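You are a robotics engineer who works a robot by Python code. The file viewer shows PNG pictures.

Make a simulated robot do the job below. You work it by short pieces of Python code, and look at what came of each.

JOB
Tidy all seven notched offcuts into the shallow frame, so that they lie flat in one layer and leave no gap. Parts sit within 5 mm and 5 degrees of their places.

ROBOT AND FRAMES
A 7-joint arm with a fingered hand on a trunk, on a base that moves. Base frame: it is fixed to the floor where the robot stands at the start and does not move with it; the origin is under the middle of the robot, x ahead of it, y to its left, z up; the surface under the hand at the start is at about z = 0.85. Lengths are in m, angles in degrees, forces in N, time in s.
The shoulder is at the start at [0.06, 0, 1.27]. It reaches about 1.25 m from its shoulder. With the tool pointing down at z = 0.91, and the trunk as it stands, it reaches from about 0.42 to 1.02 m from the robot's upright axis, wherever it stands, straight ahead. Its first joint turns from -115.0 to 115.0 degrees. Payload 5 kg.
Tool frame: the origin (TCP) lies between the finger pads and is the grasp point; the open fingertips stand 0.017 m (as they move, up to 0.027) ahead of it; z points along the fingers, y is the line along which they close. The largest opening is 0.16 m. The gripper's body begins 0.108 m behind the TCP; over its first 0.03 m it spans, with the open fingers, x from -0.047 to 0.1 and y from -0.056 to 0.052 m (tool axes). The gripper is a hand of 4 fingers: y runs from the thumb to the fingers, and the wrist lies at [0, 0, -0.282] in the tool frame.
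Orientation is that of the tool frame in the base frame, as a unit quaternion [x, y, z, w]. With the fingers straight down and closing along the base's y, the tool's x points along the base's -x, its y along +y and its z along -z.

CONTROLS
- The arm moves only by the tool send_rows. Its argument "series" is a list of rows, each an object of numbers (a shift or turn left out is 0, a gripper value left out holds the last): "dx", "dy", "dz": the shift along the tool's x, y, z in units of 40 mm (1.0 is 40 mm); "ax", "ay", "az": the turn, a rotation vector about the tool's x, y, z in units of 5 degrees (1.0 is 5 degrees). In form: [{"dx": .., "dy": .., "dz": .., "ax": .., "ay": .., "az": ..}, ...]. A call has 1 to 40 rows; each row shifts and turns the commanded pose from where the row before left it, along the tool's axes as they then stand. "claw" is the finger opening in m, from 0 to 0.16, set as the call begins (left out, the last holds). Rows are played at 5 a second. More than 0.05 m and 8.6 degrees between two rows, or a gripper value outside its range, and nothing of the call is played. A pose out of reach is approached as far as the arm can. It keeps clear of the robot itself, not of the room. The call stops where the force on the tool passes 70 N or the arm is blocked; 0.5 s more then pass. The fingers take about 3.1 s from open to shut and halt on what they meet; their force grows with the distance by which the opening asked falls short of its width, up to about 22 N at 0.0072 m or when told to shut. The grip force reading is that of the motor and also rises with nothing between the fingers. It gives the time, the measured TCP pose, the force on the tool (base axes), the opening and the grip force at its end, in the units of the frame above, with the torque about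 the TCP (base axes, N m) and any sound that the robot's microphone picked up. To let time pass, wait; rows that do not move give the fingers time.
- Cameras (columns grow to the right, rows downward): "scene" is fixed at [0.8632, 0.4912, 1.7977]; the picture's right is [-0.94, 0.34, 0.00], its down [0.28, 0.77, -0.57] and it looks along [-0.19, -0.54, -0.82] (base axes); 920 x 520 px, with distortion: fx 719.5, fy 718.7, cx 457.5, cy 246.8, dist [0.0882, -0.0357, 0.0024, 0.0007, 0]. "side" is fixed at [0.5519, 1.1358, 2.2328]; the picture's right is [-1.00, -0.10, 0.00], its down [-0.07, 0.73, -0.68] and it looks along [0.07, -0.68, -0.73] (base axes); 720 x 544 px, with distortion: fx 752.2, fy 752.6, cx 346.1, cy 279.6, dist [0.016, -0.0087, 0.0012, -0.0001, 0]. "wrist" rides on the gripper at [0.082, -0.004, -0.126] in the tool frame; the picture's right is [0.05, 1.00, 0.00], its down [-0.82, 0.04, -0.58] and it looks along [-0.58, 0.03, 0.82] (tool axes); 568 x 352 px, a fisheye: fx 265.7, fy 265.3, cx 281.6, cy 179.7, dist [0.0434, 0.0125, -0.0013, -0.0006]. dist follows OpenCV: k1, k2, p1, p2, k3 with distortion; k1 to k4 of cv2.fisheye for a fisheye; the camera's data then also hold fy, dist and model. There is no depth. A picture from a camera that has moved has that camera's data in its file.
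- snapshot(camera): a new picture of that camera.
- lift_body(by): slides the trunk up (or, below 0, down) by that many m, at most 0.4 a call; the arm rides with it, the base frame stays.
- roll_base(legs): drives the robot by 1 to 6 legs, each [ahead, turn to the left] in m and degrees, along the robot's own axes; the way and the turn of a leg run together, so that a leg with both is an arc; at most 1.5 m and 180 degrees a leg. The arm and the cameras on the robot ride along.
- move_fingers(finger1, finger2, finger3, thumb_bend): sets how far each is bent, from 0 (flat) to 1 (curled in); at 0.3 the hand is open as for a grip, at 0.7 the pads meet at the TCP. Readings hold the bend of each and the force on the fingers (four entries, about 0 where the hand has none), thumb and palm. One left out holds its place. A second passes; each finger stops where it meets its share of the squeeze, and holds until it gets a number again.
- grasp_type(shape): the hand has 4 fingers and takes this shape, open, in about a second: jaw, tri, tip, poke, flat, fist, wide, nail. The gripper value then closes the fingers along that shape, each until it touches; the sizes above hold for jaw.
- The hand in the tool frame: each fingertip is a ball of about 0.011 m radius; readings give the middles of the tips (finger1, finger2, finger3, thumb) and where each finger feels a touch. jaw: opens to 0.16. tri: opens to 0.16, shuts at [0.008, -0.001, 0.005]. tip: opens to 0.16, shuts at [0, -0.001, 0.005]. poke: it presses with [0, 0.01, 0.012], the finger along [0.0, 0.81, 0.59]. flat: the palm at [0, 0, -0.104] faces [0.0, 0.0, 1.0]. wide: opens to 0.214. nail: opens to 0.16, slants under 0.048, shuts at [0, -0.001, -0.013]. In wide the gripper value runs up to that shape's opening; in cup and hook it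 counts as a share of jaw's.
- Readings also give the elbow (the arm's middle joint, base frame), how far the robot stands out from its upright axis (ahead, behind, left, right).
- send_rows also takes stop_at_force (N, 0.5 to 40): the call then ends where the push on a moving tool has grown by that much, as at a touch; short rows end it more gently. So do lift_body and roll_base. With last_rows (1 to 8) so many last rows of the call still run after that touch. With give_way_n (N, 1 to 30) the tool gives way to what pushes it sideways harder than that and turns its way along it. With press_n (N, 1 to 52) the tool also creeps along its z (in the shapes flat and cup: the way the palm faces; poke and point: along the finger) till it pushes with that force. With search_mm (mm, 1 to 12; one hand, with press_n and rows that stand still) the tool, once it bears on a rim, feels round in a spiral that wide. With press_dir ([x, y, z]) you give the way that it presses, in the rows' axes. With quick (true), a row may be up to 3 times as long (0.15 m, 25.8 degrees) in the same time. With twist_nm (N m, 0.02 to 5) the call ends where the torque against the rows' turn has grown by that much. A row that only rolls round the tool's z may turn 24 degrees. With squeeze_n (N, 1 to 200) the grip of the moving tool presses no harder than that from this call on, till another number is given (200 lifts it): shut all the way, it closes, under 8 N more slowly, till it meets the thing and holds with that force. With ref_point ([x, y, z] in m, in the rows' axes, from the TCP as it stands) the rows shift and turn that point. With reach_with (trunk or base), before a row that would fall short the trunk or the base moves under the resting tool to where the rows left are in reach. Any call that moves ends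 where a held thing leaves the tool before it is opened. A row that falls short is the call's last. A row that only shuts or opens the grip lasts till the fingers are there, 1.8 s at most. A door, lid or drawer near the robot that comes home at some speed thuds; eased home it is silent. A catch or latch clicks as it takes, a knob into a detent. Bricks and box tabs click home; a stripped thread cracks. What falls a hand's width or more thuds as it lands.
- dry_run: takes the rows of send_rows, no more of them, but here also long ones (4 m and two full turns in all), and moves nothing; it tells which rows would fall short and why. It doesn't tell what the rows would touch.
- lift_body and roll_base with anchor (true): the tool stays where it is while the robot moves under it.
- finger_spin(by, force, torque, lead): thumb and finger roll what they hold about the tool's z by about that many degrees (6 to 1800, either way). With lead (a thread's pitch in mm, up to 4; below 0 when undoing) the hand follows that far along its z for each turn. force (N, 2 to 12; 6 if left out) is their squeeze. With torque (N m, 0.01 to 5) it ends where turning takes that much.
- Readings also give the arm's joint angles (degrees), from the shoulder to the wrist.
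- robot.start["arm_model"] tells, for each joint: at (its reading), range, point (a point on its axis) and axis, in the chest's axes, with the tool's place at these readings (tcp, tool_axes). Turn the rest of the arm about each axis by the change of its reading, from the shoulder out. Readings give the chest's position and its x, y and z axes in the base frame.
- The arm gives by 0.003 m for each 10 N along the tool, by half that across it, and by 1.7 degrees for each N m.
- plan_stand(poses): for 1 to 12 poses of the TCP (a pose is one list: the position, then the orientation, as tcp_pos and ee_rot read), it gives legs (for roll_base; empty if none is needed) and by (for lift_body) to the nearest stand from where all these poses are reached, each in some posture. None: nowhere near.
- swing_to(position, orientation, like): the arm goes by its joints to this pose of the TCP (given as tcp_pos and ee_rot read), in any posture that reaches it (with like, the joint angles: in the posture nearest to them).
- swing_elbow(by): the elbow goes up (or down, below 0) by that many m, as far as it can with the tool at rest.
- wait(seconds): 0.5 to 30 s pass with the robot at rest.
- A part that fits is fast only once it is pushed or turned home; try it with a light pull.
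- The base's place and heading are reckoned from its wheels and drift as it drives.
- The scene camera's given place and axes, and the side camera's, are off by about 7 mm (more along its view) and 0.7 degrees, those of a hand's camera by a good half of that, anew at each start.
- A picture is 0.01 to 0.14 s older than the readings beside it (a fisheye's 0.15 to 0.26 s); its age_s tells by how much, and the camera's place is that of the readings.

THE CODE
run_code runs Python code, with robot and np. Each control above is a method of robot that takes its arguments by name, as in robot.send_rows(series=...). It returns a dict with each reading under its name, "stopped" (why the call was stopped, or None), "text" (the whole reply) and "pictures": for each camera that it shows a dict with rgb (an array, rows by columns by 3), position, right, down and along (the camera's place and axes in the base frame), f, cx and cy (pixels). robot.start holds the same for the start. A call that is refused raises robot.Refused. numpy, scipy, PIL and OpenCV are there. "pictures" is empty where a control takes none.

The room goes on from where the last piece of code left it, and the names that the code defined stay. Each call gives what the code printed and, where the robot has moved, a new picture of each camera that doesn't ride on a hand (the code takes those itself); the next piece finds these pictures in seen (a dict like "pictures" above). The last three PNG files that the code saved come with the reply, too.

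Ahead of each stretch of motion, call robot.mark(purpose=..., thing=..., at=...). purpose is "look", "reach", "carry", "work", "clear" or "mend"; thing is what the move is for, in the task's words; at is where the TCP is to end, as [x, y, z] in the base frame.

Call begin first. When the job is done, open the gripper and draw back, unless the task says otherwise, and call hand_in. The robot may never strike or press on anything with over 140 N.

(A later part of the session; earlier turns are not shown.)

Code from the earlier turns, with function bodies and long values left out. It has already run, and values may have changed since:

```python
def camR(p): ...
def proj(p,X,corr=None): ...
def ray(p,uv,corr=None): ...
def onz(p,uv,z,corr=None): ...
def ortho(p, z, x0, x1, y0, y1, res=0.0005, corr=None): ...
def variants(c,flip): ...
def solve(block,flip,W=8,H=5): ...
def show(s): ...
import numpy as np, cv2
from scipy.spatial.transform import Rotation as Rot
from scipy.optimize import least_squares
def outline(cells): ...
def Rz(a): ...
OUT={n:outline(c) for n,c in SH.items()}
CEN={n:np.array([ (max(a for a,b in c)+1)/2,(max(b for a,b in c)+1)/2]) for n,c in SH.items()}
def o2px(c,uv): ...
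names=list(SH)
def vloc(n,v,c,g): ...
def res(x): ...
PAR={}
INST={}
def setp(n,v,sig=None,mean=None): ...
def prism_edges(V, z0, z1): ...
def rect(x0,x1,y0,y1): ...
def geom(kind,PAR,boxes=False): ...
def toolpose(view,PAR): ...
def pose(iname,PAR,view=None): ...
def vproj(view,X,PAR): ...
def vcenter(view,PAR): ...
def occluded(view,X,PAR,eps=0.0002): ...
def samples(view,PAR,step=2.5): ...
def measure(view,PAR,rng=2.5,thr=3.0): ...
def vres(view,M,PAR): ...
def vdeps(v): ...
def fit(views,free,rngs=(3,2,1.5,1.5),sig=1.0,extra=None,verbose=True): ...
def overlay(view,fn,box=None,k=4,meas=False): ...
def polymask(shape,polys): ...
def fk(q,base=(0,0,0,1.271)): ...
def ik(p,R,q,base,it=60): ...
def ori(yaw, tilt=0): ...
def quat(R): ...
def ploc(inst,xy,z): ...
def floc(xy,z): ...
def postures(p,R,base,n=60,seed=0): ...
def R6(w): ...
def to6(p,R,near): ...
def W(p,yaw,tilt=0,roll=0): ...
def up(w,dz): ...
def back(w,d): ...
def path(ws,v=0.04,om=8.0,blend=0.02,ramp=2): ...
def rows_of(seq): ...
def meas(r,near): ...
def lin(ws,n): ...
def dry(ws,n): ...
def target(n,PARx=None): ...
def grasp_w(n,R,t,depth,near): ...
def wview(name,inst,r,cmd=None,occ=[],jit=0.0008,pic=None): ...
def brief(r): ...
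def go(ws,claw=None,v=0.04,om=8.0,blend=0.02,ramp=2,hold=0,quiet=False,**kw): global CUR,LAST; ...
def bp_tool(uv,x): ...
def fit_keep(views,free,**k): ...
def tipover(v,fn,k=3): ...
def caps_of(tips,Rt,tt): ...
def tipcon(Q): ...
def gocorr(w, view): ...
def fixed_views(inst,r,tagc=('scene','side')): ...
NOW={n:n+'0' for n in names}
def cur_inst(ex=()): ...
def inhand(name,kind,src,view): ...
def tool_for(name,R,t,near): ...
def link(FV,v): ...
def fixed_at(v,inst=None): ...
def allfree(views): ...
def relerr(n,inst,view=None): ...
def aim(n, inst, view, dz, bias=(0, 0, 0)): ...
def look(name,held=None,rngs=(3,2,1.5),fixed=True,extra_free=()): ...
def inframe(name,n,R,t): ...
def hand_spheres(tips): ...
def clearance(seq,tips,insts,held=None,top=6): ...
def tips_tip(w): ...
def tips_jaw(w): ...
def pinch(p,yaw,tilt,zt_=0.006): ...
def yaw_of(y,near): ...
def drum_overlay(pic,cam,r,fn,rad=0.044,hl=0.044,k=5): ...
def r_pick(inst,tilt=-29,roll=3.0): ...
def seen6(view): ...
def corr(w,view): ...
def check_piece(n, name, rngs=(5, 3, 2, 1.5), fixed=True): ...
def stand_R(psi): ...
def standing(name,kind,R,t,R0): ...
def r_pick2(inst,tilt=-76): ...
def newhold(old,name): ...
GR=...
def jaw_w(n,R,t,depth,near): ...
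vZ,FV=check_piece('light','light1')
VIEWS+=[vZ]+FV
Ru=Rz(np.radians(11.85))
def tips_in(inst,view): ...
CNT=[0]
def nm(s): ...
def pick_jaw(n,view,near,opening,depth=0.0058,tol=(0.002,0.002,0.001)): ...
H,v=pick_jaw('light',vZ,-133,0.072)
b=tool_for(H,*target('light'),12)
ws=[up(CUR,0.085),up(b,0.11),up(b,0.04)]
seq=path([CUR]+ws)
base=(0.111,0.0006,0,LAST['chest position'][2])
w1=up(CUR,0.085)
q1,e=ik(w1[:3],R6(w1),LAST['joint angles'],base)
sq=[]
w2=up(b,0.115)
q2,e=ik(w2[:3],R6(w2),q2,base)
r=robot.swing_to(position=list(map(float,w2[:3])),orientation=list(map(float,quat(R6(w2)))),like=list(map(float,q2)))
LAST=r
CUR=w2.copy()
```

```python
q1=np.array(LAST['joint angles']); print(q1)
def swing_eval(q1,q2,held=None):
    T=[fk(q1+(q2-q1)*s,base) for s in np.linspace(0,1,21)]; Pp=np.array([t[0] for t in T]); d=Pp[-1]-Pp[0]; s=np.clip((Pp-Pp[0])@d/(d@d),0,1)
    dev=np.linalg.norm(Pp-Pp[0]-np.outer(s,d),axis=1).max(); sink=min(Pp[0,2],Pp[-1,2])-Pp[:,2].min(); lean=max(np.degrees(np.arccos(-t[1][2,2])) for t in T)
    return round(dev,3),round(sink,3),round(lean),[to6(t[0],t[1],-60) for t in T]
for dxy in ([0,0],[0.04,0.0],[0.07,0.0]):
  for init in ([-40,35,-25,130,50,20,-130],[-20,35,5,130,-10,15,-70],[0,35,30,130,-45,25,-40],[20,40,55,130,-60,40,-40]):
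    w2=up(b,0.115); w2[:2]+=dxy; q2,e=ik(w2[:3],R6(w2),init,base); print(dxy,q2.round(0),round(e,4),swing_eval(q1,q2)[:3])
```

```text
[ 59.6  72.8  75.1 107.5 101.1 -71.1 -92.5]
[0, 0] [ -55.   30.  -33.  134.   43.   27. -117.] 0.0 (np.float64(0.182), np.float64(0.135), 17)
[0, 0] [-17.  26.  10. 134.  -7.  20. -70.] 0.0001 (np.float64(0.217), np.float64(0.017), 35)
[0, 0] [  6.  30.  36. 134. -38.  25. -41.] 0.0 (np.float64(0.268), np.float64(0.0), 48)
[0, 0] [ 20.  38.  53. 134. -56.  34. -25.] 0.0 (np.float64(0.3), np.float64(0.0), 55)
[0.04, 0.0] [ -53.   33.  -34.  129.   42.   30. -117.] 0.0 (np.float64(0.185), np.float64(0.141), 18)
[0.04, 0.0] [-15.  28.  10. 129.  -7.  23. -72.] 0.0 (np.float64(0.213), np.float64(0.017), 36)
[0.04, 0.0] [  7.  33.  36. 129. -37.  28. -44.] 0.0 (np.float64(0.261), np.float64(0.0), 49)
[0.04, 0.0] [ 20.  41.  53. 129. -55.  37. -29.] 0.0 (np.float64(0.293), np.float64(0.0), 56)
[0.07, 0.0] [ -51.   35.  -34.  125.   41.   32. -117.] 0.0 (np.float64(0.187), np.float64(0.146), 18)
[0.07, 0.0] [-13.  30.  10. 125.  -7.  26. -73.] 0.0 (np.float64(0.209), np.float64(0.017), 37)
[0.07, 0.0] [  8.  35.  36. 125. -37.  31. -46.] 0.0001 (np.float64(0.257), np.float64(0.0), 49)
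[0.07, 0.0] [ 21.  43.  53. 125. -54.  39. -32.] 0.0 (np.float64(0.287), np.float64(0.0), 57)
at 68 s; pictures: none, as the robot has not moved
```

```python
from scipy.optimize import minimize
w2=up(b,0.09); qf,e=ik(w2[:3],R6(w2),[-20,35,5,130,-10,15,-70],base)
def cost(q):
    T=[fk(q1+(q-q1)*s,base) for s in np.linspace(0,1,11)]; Pp=np.array([t[0] for t in T]); d=Pp[-1]-Pp[0]; s=np.clip((Pp-Pp[0])@d/(d@d),0,1)
    dev=np.linalg.norm(Pp-Pp[0]-np.outer(s,d),axis=1).max(); low=Pp[:,2].min()
    L=np.linalg.norm(np.diff(Pp,axis=0),axis=1).sum()+np.linalg.norm(Pp[-1]-w2[:3])
    ang=np.linalg.norm(Rot.from_matrix(T[-1][1].T@R6(w2)).as_rotvec())
    return L+0.15*ang+200*max(0,dev-0.16)**2*10+2000*max(0,0.965-low)**2+0.01*max(0,8-q[5])**2+1e-4*max(0,abs(q[2]-8)-12)**2+1e-4*max(0,abs(q[4])-25)**2
o=minimize(cost,q1+(qf-q1)*0.9,method='Nelder-Mead',options=dict(maxfev=1500,xatol=0.2,fatol=1e-4,initial_simplex=np.vstack([q1+(qf-q1)*0.9]+[q1+(qf-q1)*0.9+6*np.eye(7)[i] for i in range(7)])))
qe=o.x; ev=swing_eval(q1,qe); print(qe.round(1),ev[:3]); we=ev[3][-1]; print(we)
for w in ev[3][::4]: print(w.round(3))
clearance(ev[3],LAST['fingertips'],cur_inst(),H)
```

```text
[  12.9   27.3   19.5  138.5   33.4    7.9 -130.8] (np.float64(0.118), np.float64(0.021), 28)
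[  0.6309   0.1008   0.9975  12.9975  10.8114 -11.7083]
[   0.803   -0.126    0.986 -133.471    0.022   -1.521]
[   0.839   -0.072    0.967 -106.375    2.406  -16.214]
[  0.844  -0.007   0.965 -74.145   9.864 -23.398]
[  0.808   0.055   0.97  -41.257  16.537 -22.182]
[  0.733   0.095   0.979 -12.065  16.957 -16.473]
[  0.631   0.101   0.997  12.997  10.811 -11.708]
held-dark0 44.3@8; thumb-dark0 52.8@8; held-brownF 57.7@18; held-frame 64.2@16; held-blueF 73.2@20; held-table 75.3@8
at 68 s; pictures: none, as the robot has not moved
```

```python
r=robot.swing_to(position=list(map(float,we[:3])),orientation=list(map(float,quat(R6(we)))),like=list(map(float,qe))); LAST=r; CUR=we.copy(); brief(r); print(r['elbow'])
ws=[up(b,0.08),up(b,0.040)]
dr=robot.dry_run(series=rows_of(path([CUR]+ws+[b]))); print(dr['text'])
if not r['stopped'] and 'every row' in dr['text']:
    r=go(ws,hold=1,v=0.035)
    H=newhold(H,nm('lightH'))
    v,FV=look(nm('v'),H,rngs=(6,4,3,2,1.5)); d,a=relerr('light',H,v); print(PAR[H]); overlay(v,'w.png',k=3)
```

```text
Traceback (most recent call last):
  File "code41", line 2, in <module>
    r=robot.swing_to(position=list(map(float,we[:3])),orientation=list(map(float,quat(R6(we)))),like=list(map(float,qe))); LAST=r; CUR=we.copy(); brief(r); print(r['elbow'])
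Refused: it found no way there; nothing moved
at 68 s; pictures: scene, side
```

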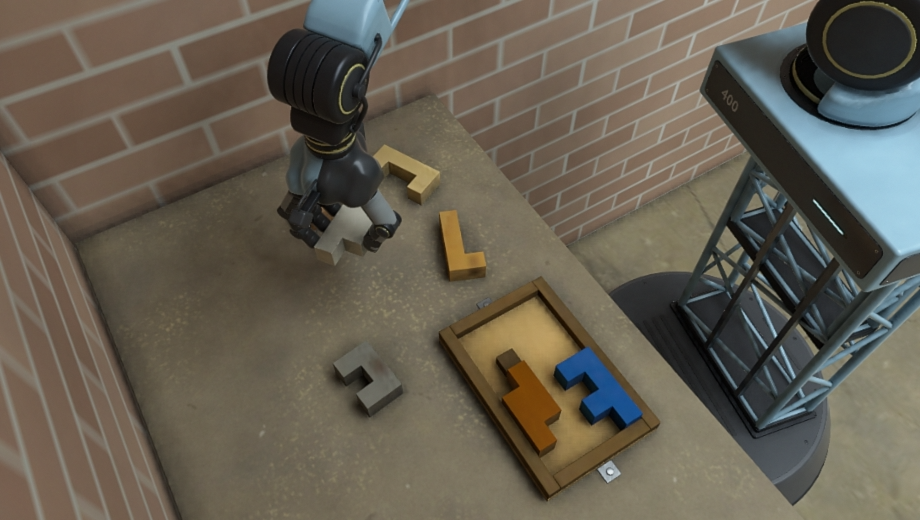

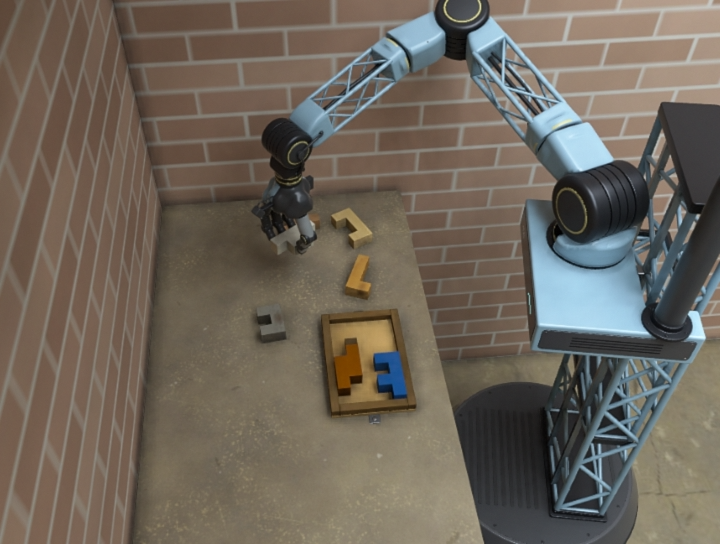

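```python
end=[up(b,0.085),up(b,0.04)]
cands={'straight':end,
'slow':end,
'late turn':[W([0.64,0.12,0.99],-75)]+end,
'near':[W([0.62,0.08,0.99],-85),W([0.575,0.17,0.985],-40)]+end,
'lean':[W([0.70,0.08,0.99],-60,10,-15),W([0.61,0.17,0.99],-10,15,-8)]+end,
'joint':ev[3][2::2]+end}
for k,ws in cands.items():
    seq=path([CUR]+ws,om=(5.5 if k=='slow' else 8)); print(k,len(seq),robot.dry_run(series=rows_of(seq+[b]))['text'].split('\n')[0])
```

```text
straight 23 would fall short: row 18, 19, 20, 21 (row 18: joint 7 at its end (1 is at the shoulder); short by 0.014 m and 5.0 degrees; another posture of the arm reaches the last pose; with reach_with the robot looks for a place from which the rows are in reach)
slow 31 would fall short: row 25, 26, 27, 28 (row 25: joint 7 at its end (1 is at the shoulder); short by 0.012 m and 4.0 degrees; another posture of the arm reaches the last pose; with reach_with the robot looks for a place from which the rows are in reach)
late turn 23 would fall short: row 19, 20, 21 (row 19: joint 7 at its end (1 is at the shoulder); short by 0.008 m and 7.0 degrees; another posture of the arm reaches the last pose; with reach_with the robot looks for a place from which the rows are in reach)
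near 24 would fall short: row 20, 21, 22 (row 20: joint 7 at its end (1 is at the shoulder); short by 0.006 m and 7.0 degrees; another posture of the arm reaches the last pose; with reach_with the robot looks for a place from which the rows are in reach)
lean 24 every row is in reach
joint 27 every row is in reach
at 68 s; pictures: scene, side
```

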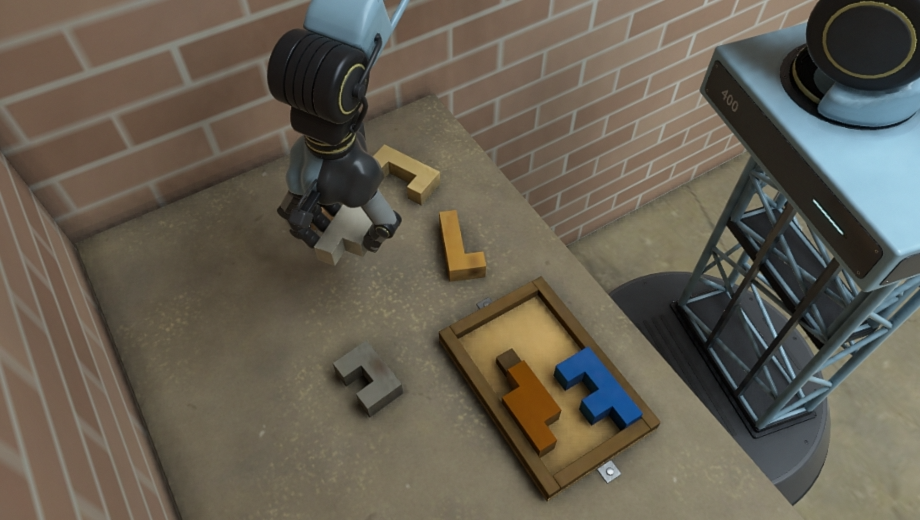

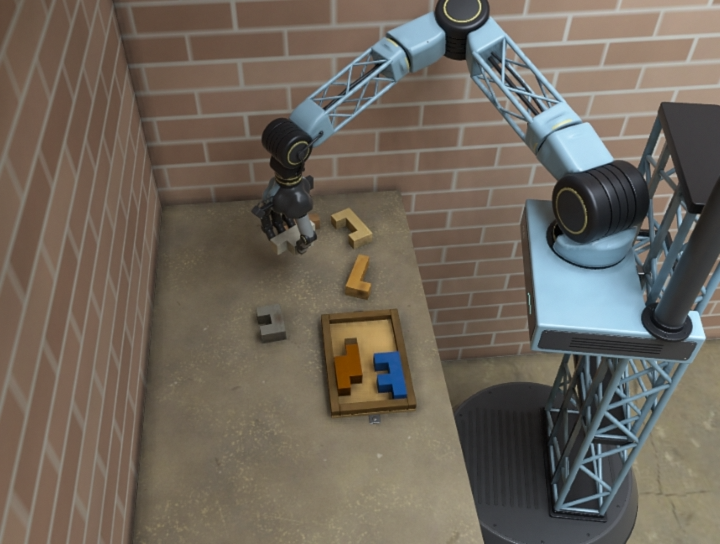

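```python
ws=cands['lean'][:2]+[up(b,0.09),up(b,0.043)]
seq=path([CUR]+ws); clearance(seq,LAST['fingertips'],cur_inst(),H)
dr=robot.dry_run(series=rows_of(seq+[b])); print(dr['text'].split('\n')[0])
if 'every row' in dr['text']:
    r=go(ws,hold=1); print(r['elbow'])
    H=newhold(H,nm('lightH'))
    v,FV=look(nm('v'),H,rngs=(6,4,3,2,1.5)); d,a=relerr('light',H,v); print(PAR[H]); overlay(v,'w.png',k=3)
```

```text
held-blueF 12.0@23; held-brownF 12.0@23; held-frame 26.6@23; thumb-brownF 27.1@23; thumb-blueF 27.8@23; f1-blueF 29.5@23
every row is in reach
t 77.4 stop None tcp [ 0.5839  0.2101  0.934  11.8201 -0.0038 -2.1883] F [-1.1, 0.4, -0.7] T [0.0, 0.01, -0.01] w 0.0523 gf 14.5 ff [4.7, 4.6, 4.6, 0.0, 14.1, 0.0]
   tips [[0.0293, 0.0378, 0.006], [0.0001, 0.0373, 0.0063], [-0.0296, 0.0359, 0.0065], [-0.0004, -0.0381, 0.0038]] q [-38.5, 35.4, -14.5, 133.2, 42.6, 15.6, -116.6]
    touch: [[0.0301, 0.0271, 0.005], [-0.0005, 0.028, 0.0056], [-0.0296, 0.0285, 0.0057], [0.0006, -0.0293, 0.0041]]
    joints allow a turn about the tool's z of: [320.0, -160.0]
   cmd [ 0.5832  0.2078  0.9325 12.0587 -0.033  -2.0236]
[0.4301, 0.1948, 1.6521]
fit [(891, 0.16), (801, 0.13), (271, 0.17)]
light offset mm (frame x,y,z) [-2.64  1.   43.08] turn deg [ 0.16  0.67 -0.16]
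[ 0.0033 -0.0026  0.0002 -0.0153 -0.0005  0.0139]
at 77 s; pictures: scene, side, w.png
```

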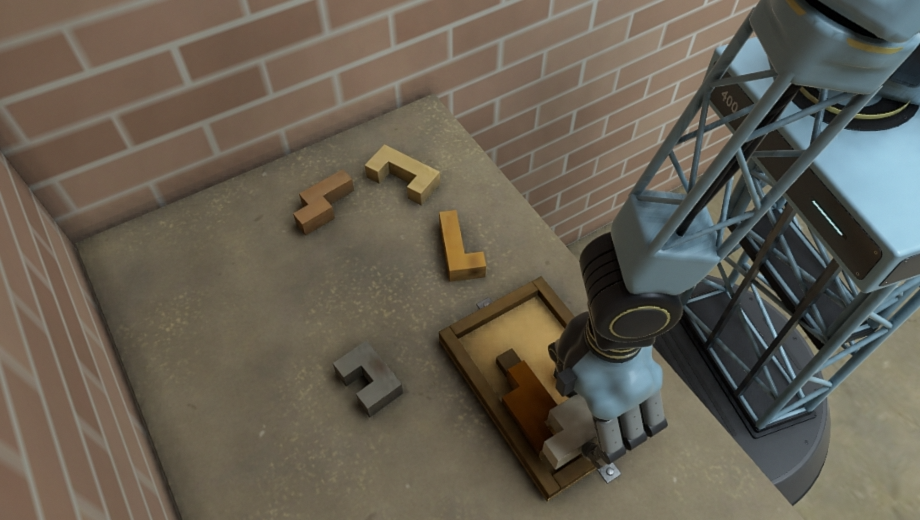

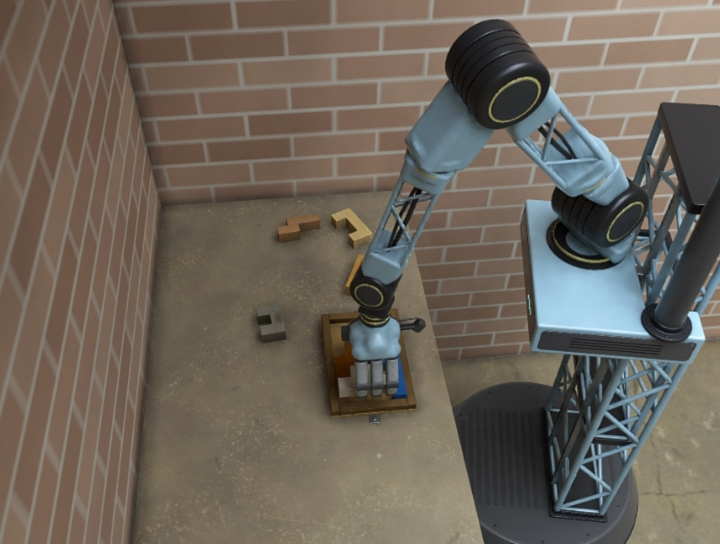

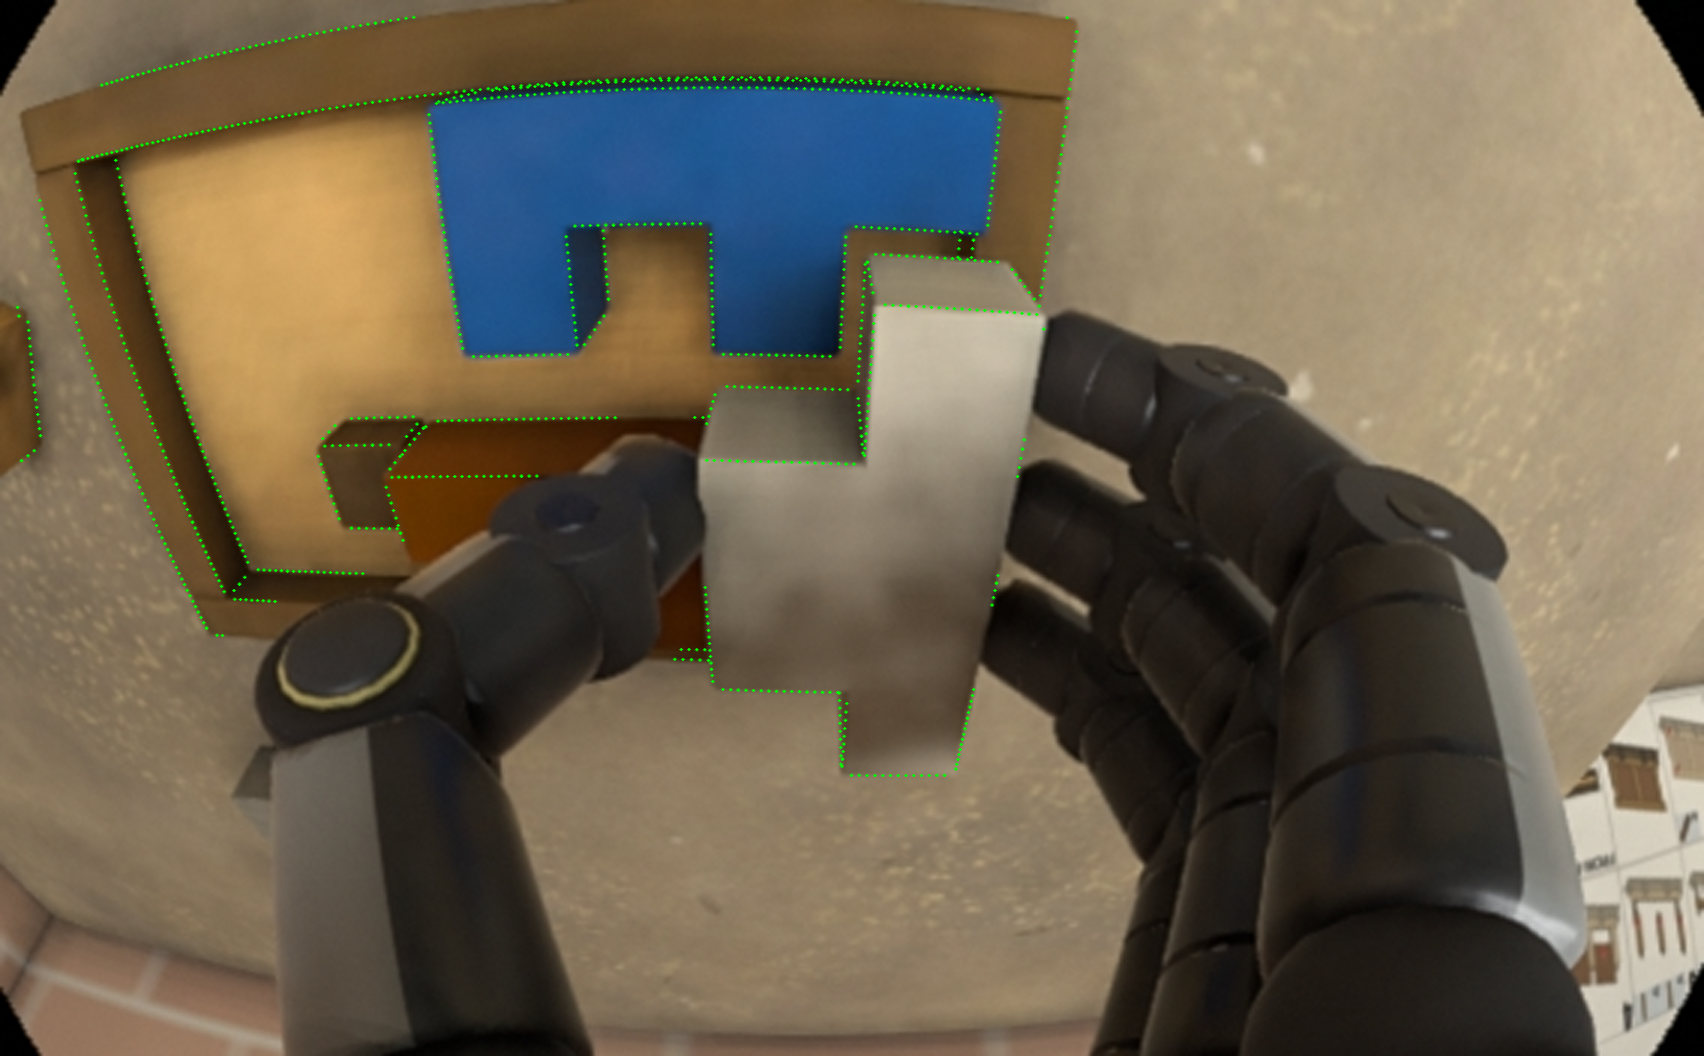

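```python
VIEWS+=[v]
sd=fit(VIEWS,allfree(VIEWS),rngs=(1.5,),extra=tipcon,verbose=False)
for f in ['dim','zt','fdim','frame','c_wrist']: print(f,PAR[f])
lib6=r'''
def pts2(kind,R,t,zs=-1):
    V,N=OUT[kind]; c,g,h=PAR['dim']; V=(V-CEN[kind])*c+N*g
    X=np.vstack([V+(np.roll(V,-1,0)-V)*s for s in np.linspace(0,1,12,endpoint=False)])
    return np.c_[X,np.full(len(X),zs*np.sign(R[2,2])*h/2)]@R.T+t
def sdf2(X,kind,R,t):
    bx=geom(kind,PAR,True)
    if kind=='frame': bx=bx[:4]+bx[5:]
    lo=np.array([b[0][:2] for b in bx]); hi=np.array([b[1][:2] for b in bx])
    Xl=((X-t)@R)[:,None,:2]; q=np.maximum(lo-Xl,Xl-hi)
    return q.max(-1).min(1)
def gaps(n,R,t,others=None):
    X=pts2(n,R,t); out={}
    Rflat=Rz(np.arctan2(R[1,1],R[0,1])-np.pi/2)@(np.diag([-1.,1,-1]) if R[2,2]<0 else np.eye(3)); tb=t-R[:,2]*np.sign(R[2,2])*PAR['dim'][2]/2
    if others is None: others={i:(INST[i]['kind'],)+pose(i,PAR) for i in cur_inst([n]) if i=='frame' or INST[i]['on']=='frame'}
    for i,(k,Ri,ti) in others.items():
        d=sdf2(X,k,Ri,ti).min()
        if k!='frame': d=min(d,sdf2(pts2(k,Ri,ti),n,Rflat,tb).min())
        if d<0.006: out[k]=round(float(d*1000),2)
    return out
def biased(n,bias):
    Rg,tg=target(n); Rf,_=pose('frame',PAR); return Rz(np.radians(bias[2]))@Rg, tg+Rf@np.array([bias[0]/1000,bias[1]/1000,0])
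def best_layout():
    todo=[n for n in names if not (n in NOW and INST[NOW[n]]['on']=='frame')]
    fixed={i:(INST[i]['kind'],)+pose(i,PAR) for i in cur_inst() if i=='frame' or INST[i]['on']=='frame'}
    def G(x):
        Ps={n:(n,)+biased(n,x[3*k:3*k+3]) for k,n in enumerate(todo)}; out=[]
        for k,n in enumerate(todo):
            X=pts2(n,*Ps[n][1:])
            for o in list(fixed.values())+[Ps[m] for m in todo if m!=n]:
                out.append(sdf2(X,*o)*1000)
        return np.concatenate(out)
    x0=np.zeros(3*len(todo)); act=G(x0)<4
    s=least_squares(lambda x:np.r_[np.exp(-1.5*G(x)[act]),0.02*x],x0,diff_step=None,max_nfev=30)
    return {n:s.x[3*k:3*k+3].round(2) for k,n in enumerate(todo)}
def status(n,H,v):
    d,a=relerr(n,H,v); g=gaps(n,*pose(H,PAR,v)); print('   gaps',g); return d,a,g
'''
exec(lib6)
relerr('blue','blueF'); relerr('brown','brownF')
BL=best_layout(); print(BL); print(gaps('light',*biased('light',BL['light'])))
w=aim('light',H,v,0.034,BL['light']); print(w-CUR)
r=go([w],v=0.004,ramp=0,hold=1,quiet=True)
v,FV=look(nm('v'),H); d,a,g=status('light',H,v)
```

```text
dim [0.0291 0.0007 0.0311]
zt [0.8509]
fdim [0.0009 0.0008 0.0175 0.0091 0.0166 0.0277 0.0167]
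frame [ 0.6018  0.1222 -1.3627]
c_wrist [ 0.0017  0.0057  0.0002 -0.0009 -0.0023  0.0035]
blue offset mm (frame x,y,z) [-1.03 -0.12  0.  ] turn deg [ 0.    0.   -0.06]
brown offset mm (frame x,y,z) [-0.3   0.94  0.  ] turn deg [0.   0.   0.43]
{'tan': array([-0.16,  0.09, -0.08]), 'yellow': array([-0.75,  0.55, -0.38]), 'orange': array([ 0.19,  0.47, -0.18]), 'light': array([-0.6 ,  0.06, -0.19]), 'dark': array([-0.88, -0.17, -0.15])}
{'frame': 0.81, 'blue': 1.16, 'brown': 1.36}
[-0.0004 -0.0021 -0.0091  0.0394 -0.1448  0.4904]
fit [(877, 0.16), (774, 0.12), (267, 0.15)]
light offset mm (frame x,y,z) [-0.18  0.06 34.1 ] turn deg [-0.03  0.33  0.  ]
   gaps {'frame': 1.33, 'blue': 0.7, 'brown': 1.22}
at 79 s; pictures: scene, side
```

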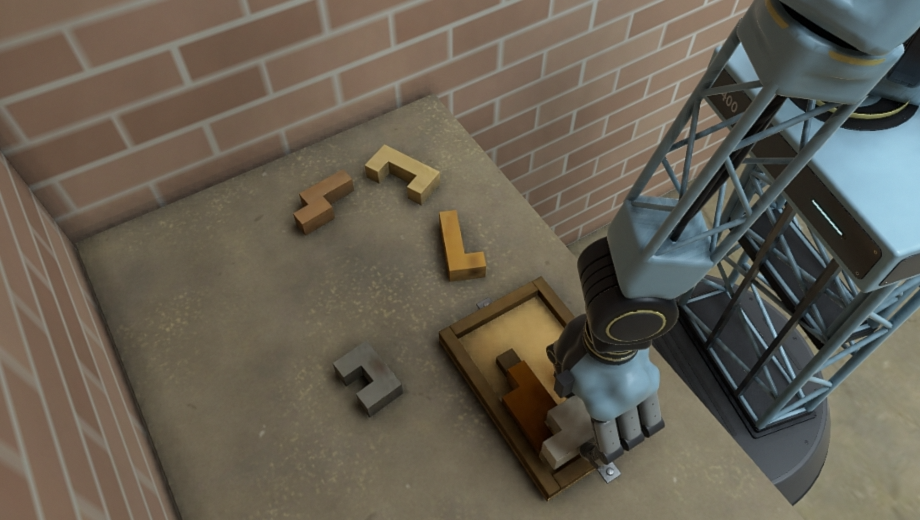

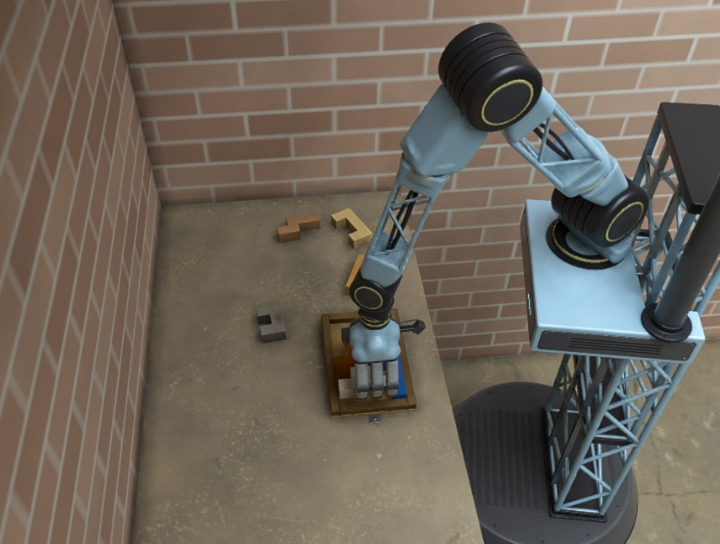

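```python
def lower(n,H,v,dz,bias,force=3,rot=True):
    w=aim(n,H,v,dz,bias)
    if not rot:
        w0=aim(n,H,v,dz,bias); d,a=relerr(n,H,v); Rf,_=pose('frame',PAR)
        w=CUR.copy(); w[:3]+=Rf@np.array([bias[0]-d[0],bias[1]-d[1],dz*1000-d[2]])/1000
    r=go([w],v=0.004,ramp=0,hold=0,stop_at_force=force,quiet=True); print('t',r['time'],r['stopped'],r['ft_force'],r['finger forces'])
    v,FV=look(nm('v'),H); d,a,g=status(n,H,v); return v,d,g,r
v,d,g,r=lower('light',H,v,0.0195,BL['light'])
if not r['stopped'] and min(g.values())>0.3:
    v,d,g,r=lower('light',H,v,0.003,BL['light']+[0,0.4,0],rot=False)
overlay(v,'w.png',k=3)
```

```text
t 79.8 None [0.0, 0.2, -0.5] [4.7, 4.8, 4.7, 0.0, 14.1, 0.1]
fit [(805, 0.2), (753, 0.12), (245, 0.15)]
light offset mm (frame x,y,z) [-0.42 -0.46 20.82] turn deg [ 0.3  -0.09 -0.06]
   gaps {'frame': 1.14, 'blue': 0.88, 'brown': 1.29}
light offset mm (frame x,y,z) [-0.42 -0.46 20.82] turn deg [ 0.3  -0.09 -0.06]
t 81.6 stopped in row 5: the force on the tool changed by as much as was asked; the commanded pose now lies on the row's line, as far along as the tool got [-0.8, -1.3, 0.2] [5.7, 5.3, 5.1, 0.0, 14.3, 0.0]
fit [(786, 0.21), (737, 0.12), (237, 0.15)]
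light offset mm (frame x,y,z) [-0.92  0.97  4.03] turn deg [ 0.33  0.43 -0.11]
   gaps {'frame': 0.4, 'blue': 1.56, 'brown': 0.91}
at 82 s; pictures: scene, side, w.png
```

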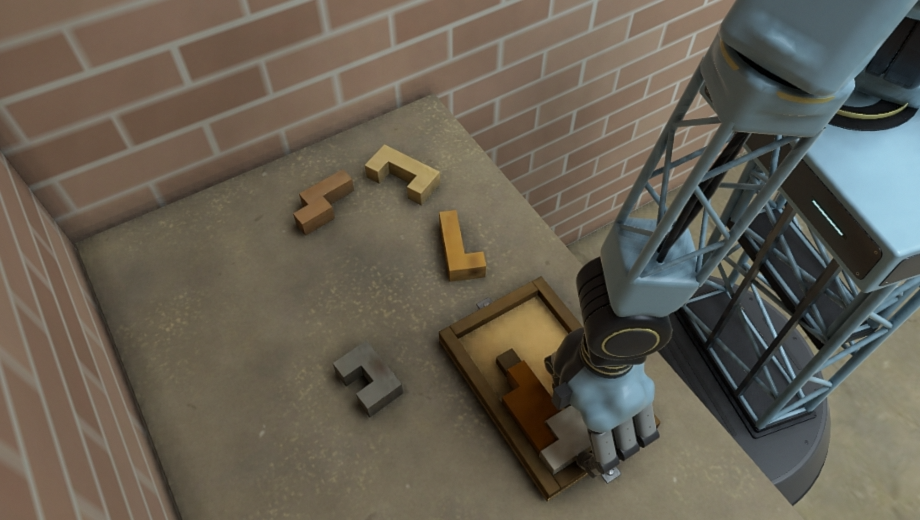

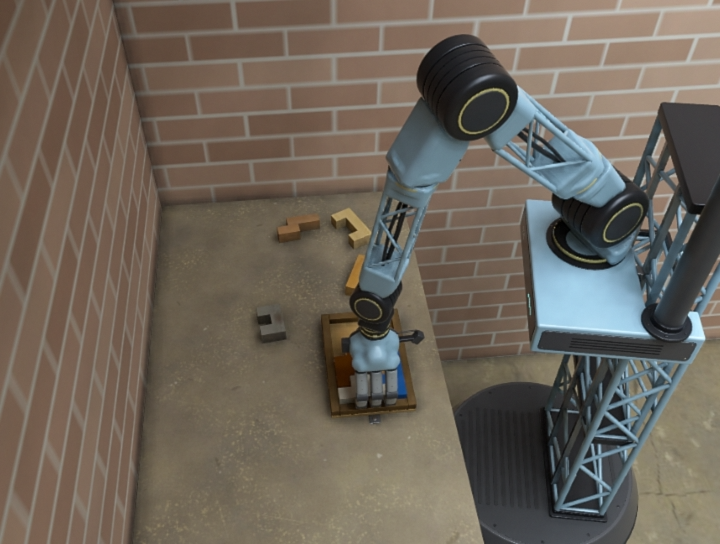

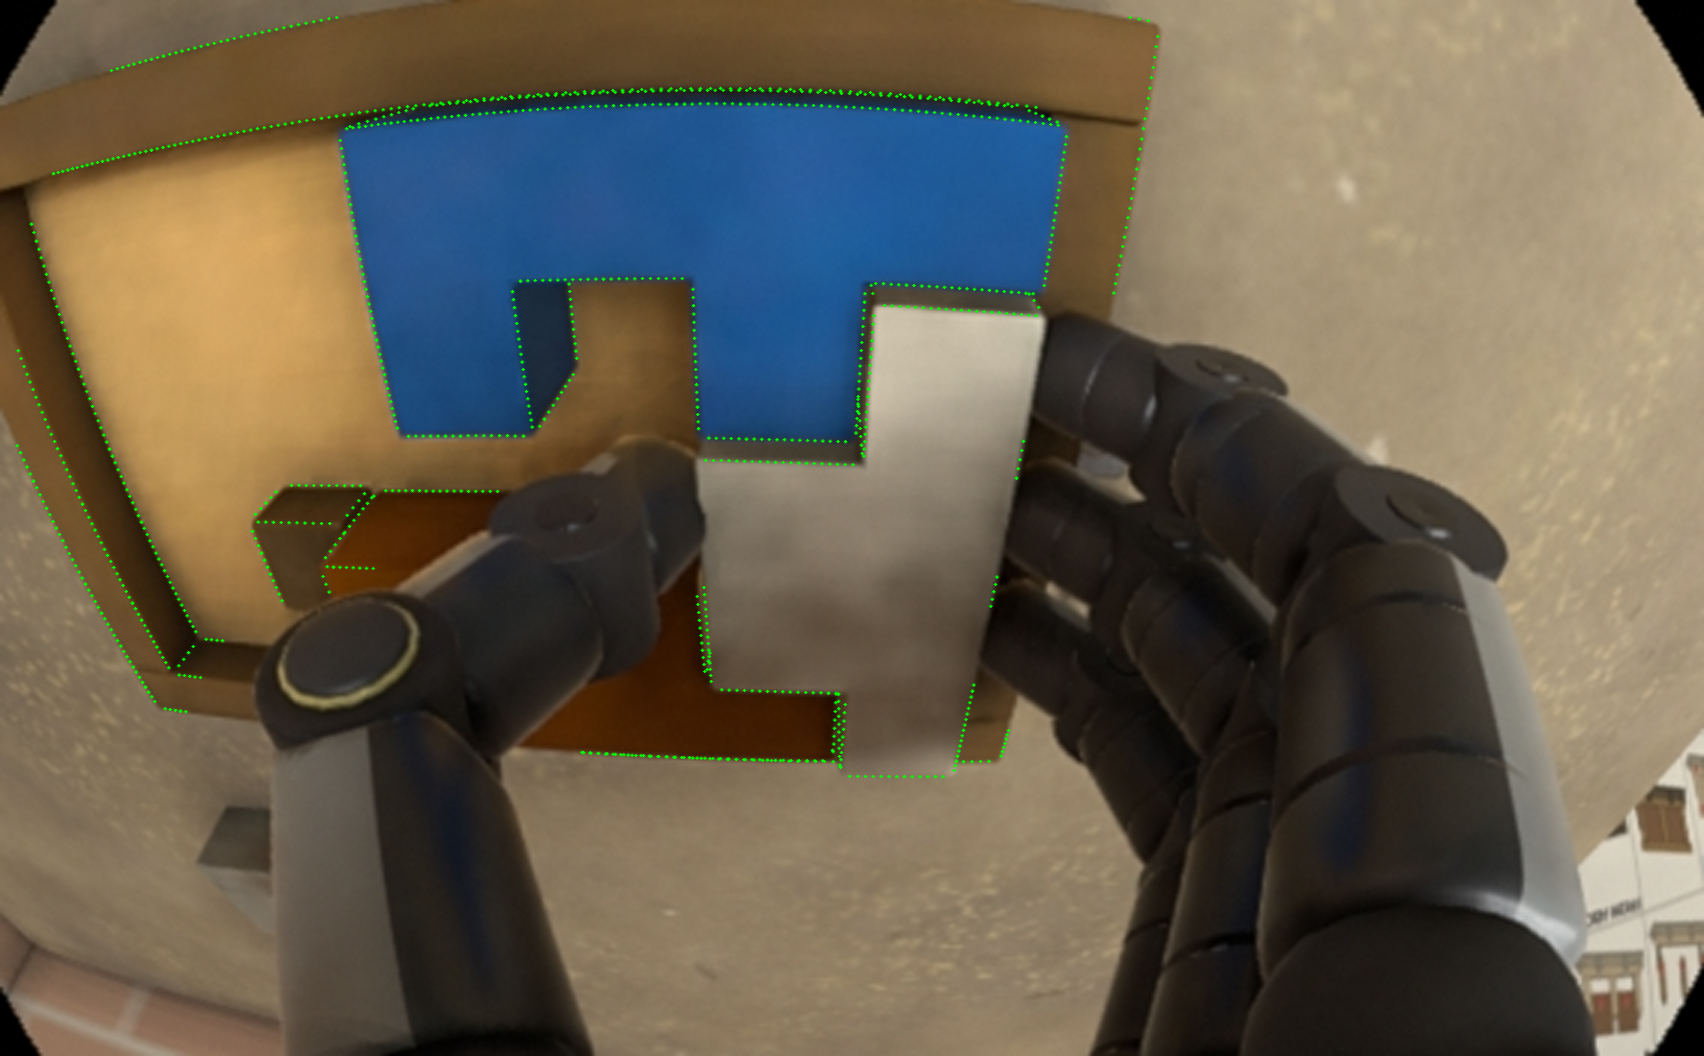

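```python
def release(n,H,v,opening):
    robot.mark(purpose='clear',thing=TH[n],at=list(map(float,up(CUR,0.06)[:3])))
    r=go([],claw=opening,hold=1,quiet=True); print(r['finger forces'],r['ft_force'])
    inframe(n+'F',n,*pose(H,PAR,v))
    v2,FV=look(nm('v'),extra_free=[n+'F'],rngs=(4,3,2,1.5)); d,a=relerr(n,n+'F'); print(gaps(n,*pose(n+'F',PAR))); overlay(v2,'a.png',k=2)
    VIEWS.append(v2); return v2,d
TH={'light':'light grey offcut','tan':'tan offcut','dark':'dark grey offcut','yellow':'yellow offcut','orange':'orange offcut'}
def approach(n,near,opening,mids=(),first=None):
    g=jaw_w(n,*pose(NOW[n],PAR),0.0055,near); print(g)
    ws=[up(CUR,0.06)]+list(mids)+[up(g,0.085),up(g,0.038)]
    seq=path([CUR]+ws); clearance(seq[4:],tips_jaw(max(opening,0.068)),cur_inst()); clearance([g],tips_jaw(opening),cur_inst())
    dr=robot.dry_run(series=rows_of(seq+[g])); print(len(seq),dr['text'].split('\n')[0])
    if 'every row' not in dr['text']: return None
    robot.mark(purpose='reach',thing=TH[n],at=list(map(float,g[:3])))
    return ws
v2,d=release('light',H,v,0.068)
ws=approach('tan',-161,0.046)
```

```text
[0.1, 0.2, 0.2, 0.1, 0.0, 0.0] [0.2, -0.4, 0.3]
fit [(794, 0.2), (747, 0.12), (225, 0.14)]
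light offset mm (frame x,y,z) [-0.75  0.16  0.  ] turn deg [0.   0.   0.25]
{'frame': 0.6, 'blue': 0.93, 'brown': 1.8}
[   0.8041   -0.3076    0.8815 -160.8479    0.       -2.2602]
thumb-tan0 24.4@23; f2-tan0 34.8@23; f1-tan0 34.8@23; f3-tan0 34.8@23; f3-rightwall 41.1@23; f2-rightwall 44.9@23
thumb-tan0 4.9@0; f1-tan0 9.2@0; f3-tan0 9.2@0; f2-tan0 9.2@0; thumb-table 13.2@0; f1-table 15.4@0
28 every row is in reach
at 83 s; pictures: scene, side, a.png
```

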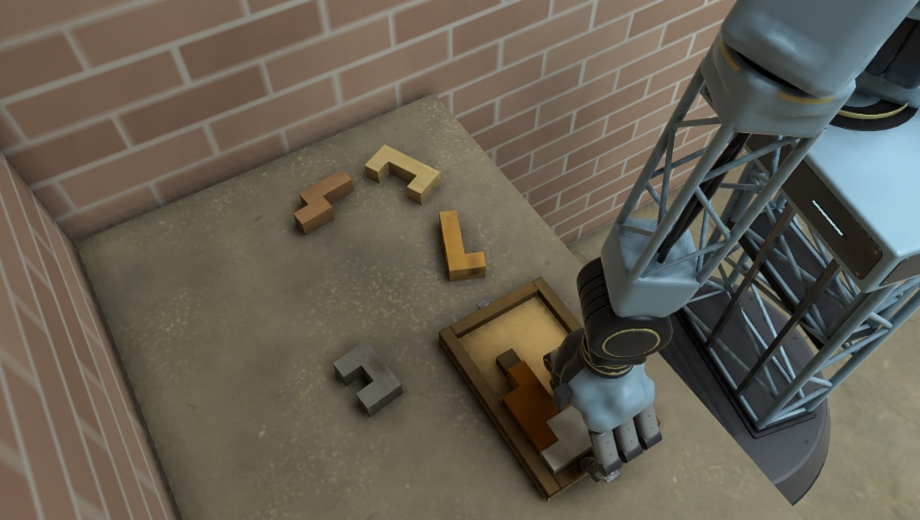

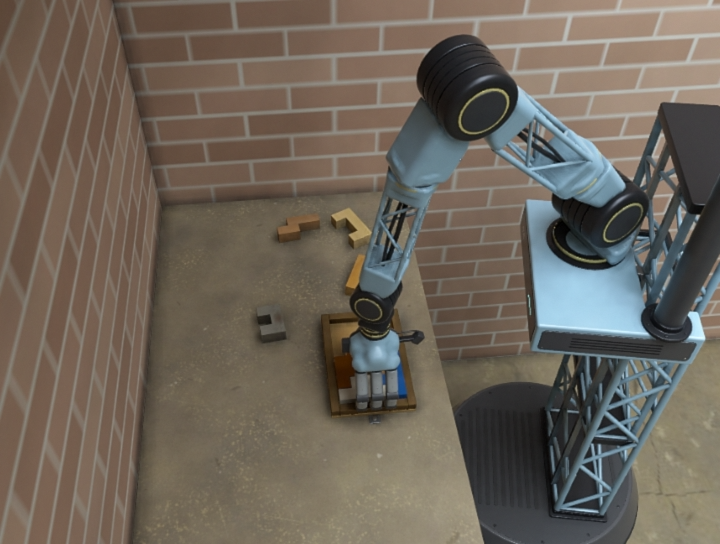

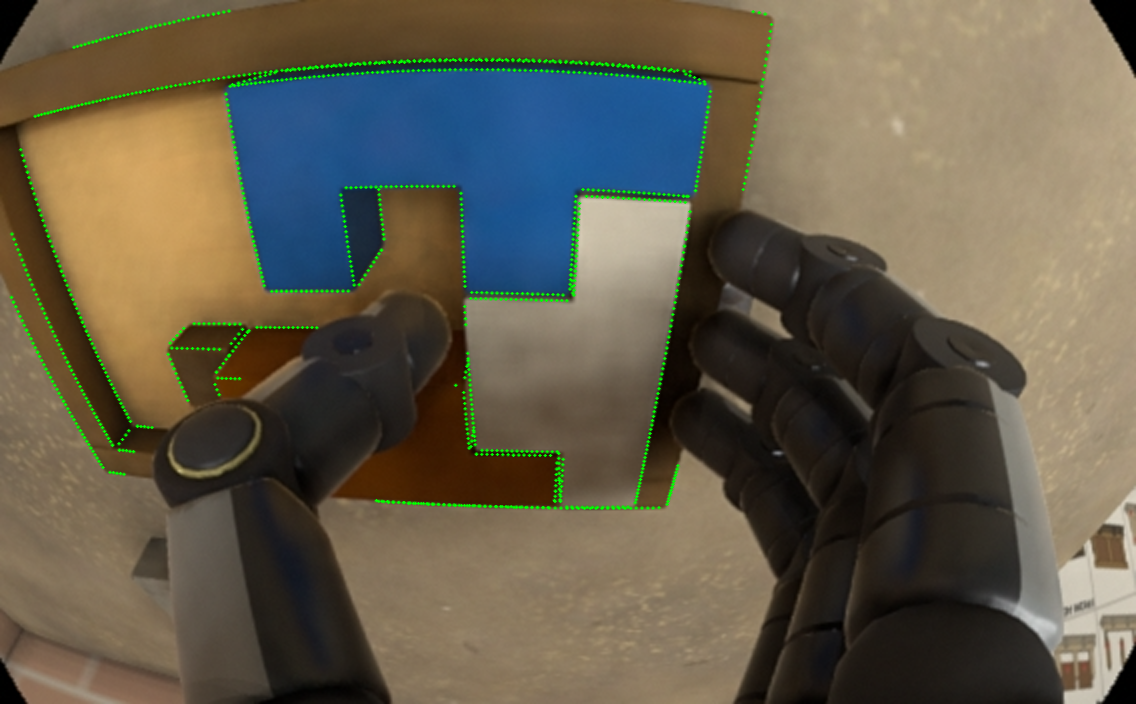

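```python
def run_approach(n,ws,opening):
    r=go([up(CUR,0.028)],quiet=True,v=0.03,ramp=1)
    r=go(ws,claw=opening,hold=1); print('elbow',np.array(r['elbow'])@Ru)
    v,FV=check_piece(n,nm(n),rngs=(7,5,3,2,1.5)); overlay(v,'b.png',k=2); VIEWS.extend([v]+FV[:1]); return v
v=run_approach('tan',ws,0.046)
print(jaw_w('tan',*pose(NOW['tan'],PAR),0.0055,-161)-seen6(v))
```

```text
t 89.6 stop None tcp [   0.8025   -0.3085    0.9206 -161.1127    0.0181   -2.2049] F [0.2, -0.2, -0.1] T [0.0, -0.02, 0.0] w 0.0475 gf 0.1 ff [0.1, 0.0, 0.0, 0.0, 0.0, 0.1]
   tips [[0.0304, 0.0344, 0.0061], [0.0, 0.0339, 0.0058], [-0.0306, 0.0338, 0.0054], [-0.0005, -0.0356, 0.0041]] q [-11.1, 65.7, -54.9, 97.4, 65.4, 52.8, 0.4]
    joints allow a turn about the tool's z of: [170.0, -260.0]
   cmd [   0.8041   -0.3076    0.9195 -160.8479    0.       -2.2602]
elbow [ 0.6328 -0.0757  1.452 ]
fit [(420, 0.2), (1044, 0.11), (472, 0.13)]
tan moved [-0.     -0.0001 -0.0005]
[-0.0006  0.0011 -0.0377  0.1091 -0.1697 -0.1113]
at 90 s; pictures: scene, side, b.png
```

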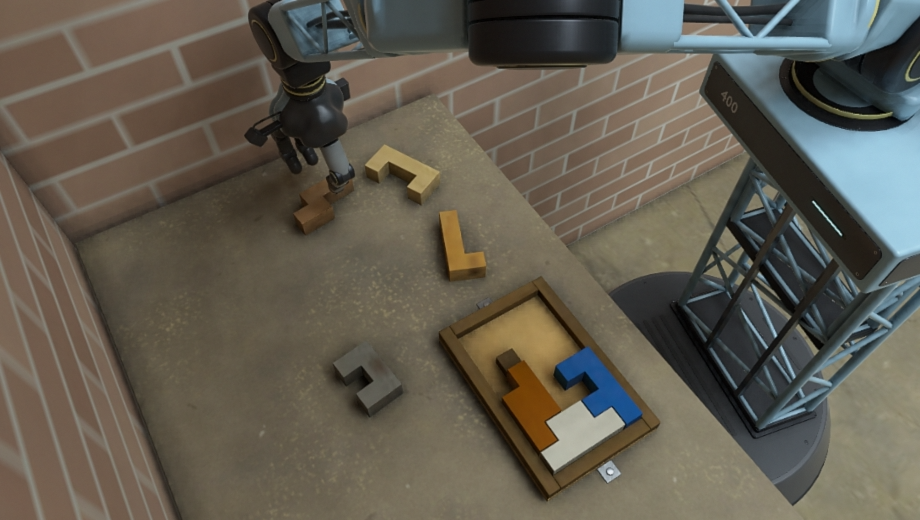

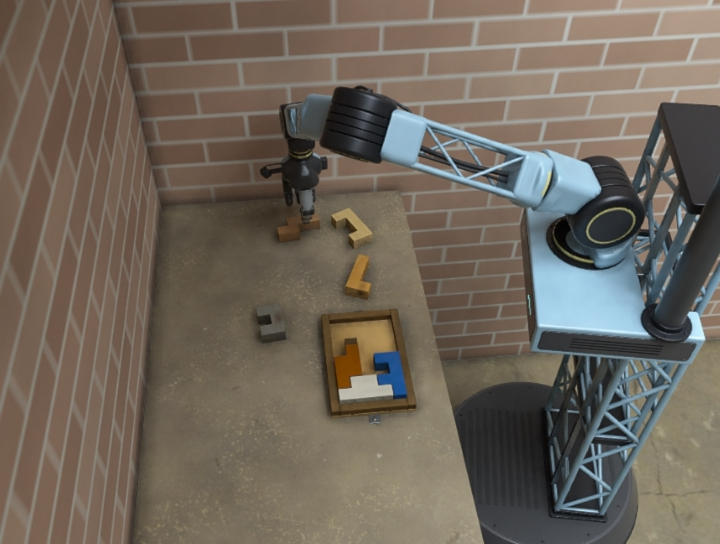

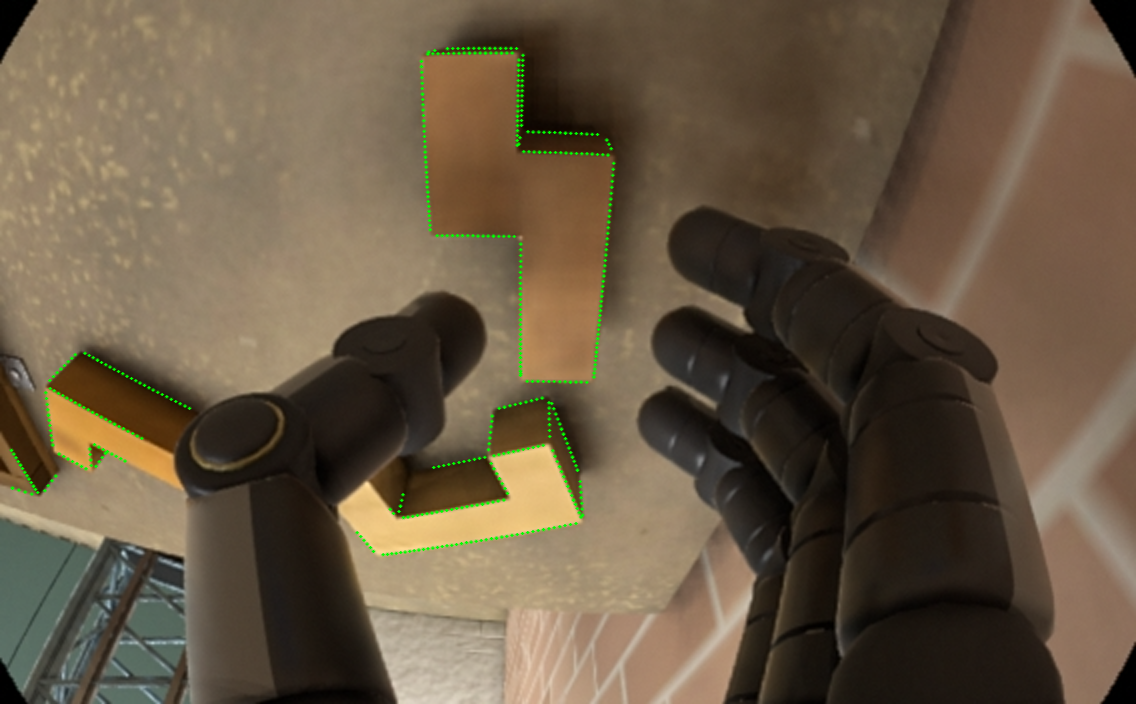

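```python
H,v=pick_jaw('tan',v,-161,0.043,depth=0.0055)
```

```text
fit [(500, 0.18), (1023, 0.1), (459, 0.13)]
tan moved [ 0.0001 -0.0001 -0.0061]
left [ 0.     -0.0005  0.0011] [-0.2074 -0.1641  0.0267]
fit [(516, 0.18), (1025, 0.11), (458, 0.13)]
tan moved [-0.0001 -0.      0.0029]
left [ 0.     -0.0004  0.0006] [-0.0676 -0.081   0.0079]
t 92.7 stop None tcp [   0.8012   -0.3061    0.8816 -160.9992    0.0392   -2.3175] F [0.1, -0.2, -0.1] T [0.01, 0.04, 0.0] w 0.026 gf 14.9 ff [4.3, 4.1, 4.2, 0.1, 12.4, 0.0]
   tips [[0.0297, 0.0231, 0.0059], [0.0002, 0.0224, 0.0055], [-0.0305, 0.0231, 0.006], [0.0008, -0.0244, 0.0025]] q [-10.2, 68.4, -52.7, 96.9, 68.1, 50.6, -0.9]
    mean force: [0.19, -0.06, 0.26]
    touch: [[0.0304, 0.0142, 0.0049], [-0.0001, 0.0135, 0.0052], [-0.0302, 0.0138, 0.0041], [-0.0002, -0.0137, 0.0044]]
    joints allow a turn about the tool's z of: [170.0, -260.0]
   cmd [   0.8034   -0.3061    0.8808 -160.7388   -0.1697   -2.3715]
fit [(427, 0.17), (1018, 0.11), (456, 0.13)]
[ 1.0781 -0.2348 -0.0903] [ 0.0169 -0.0144  0.0138]
tips in piece [[37.0, 12.8, 10.1], [36.3, -16.7, 10.4], [37.0, -47.4, 9.9], [-10.6, -16.1, 10.7]]
at 93 s; pictures: scene, side, w.png
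```

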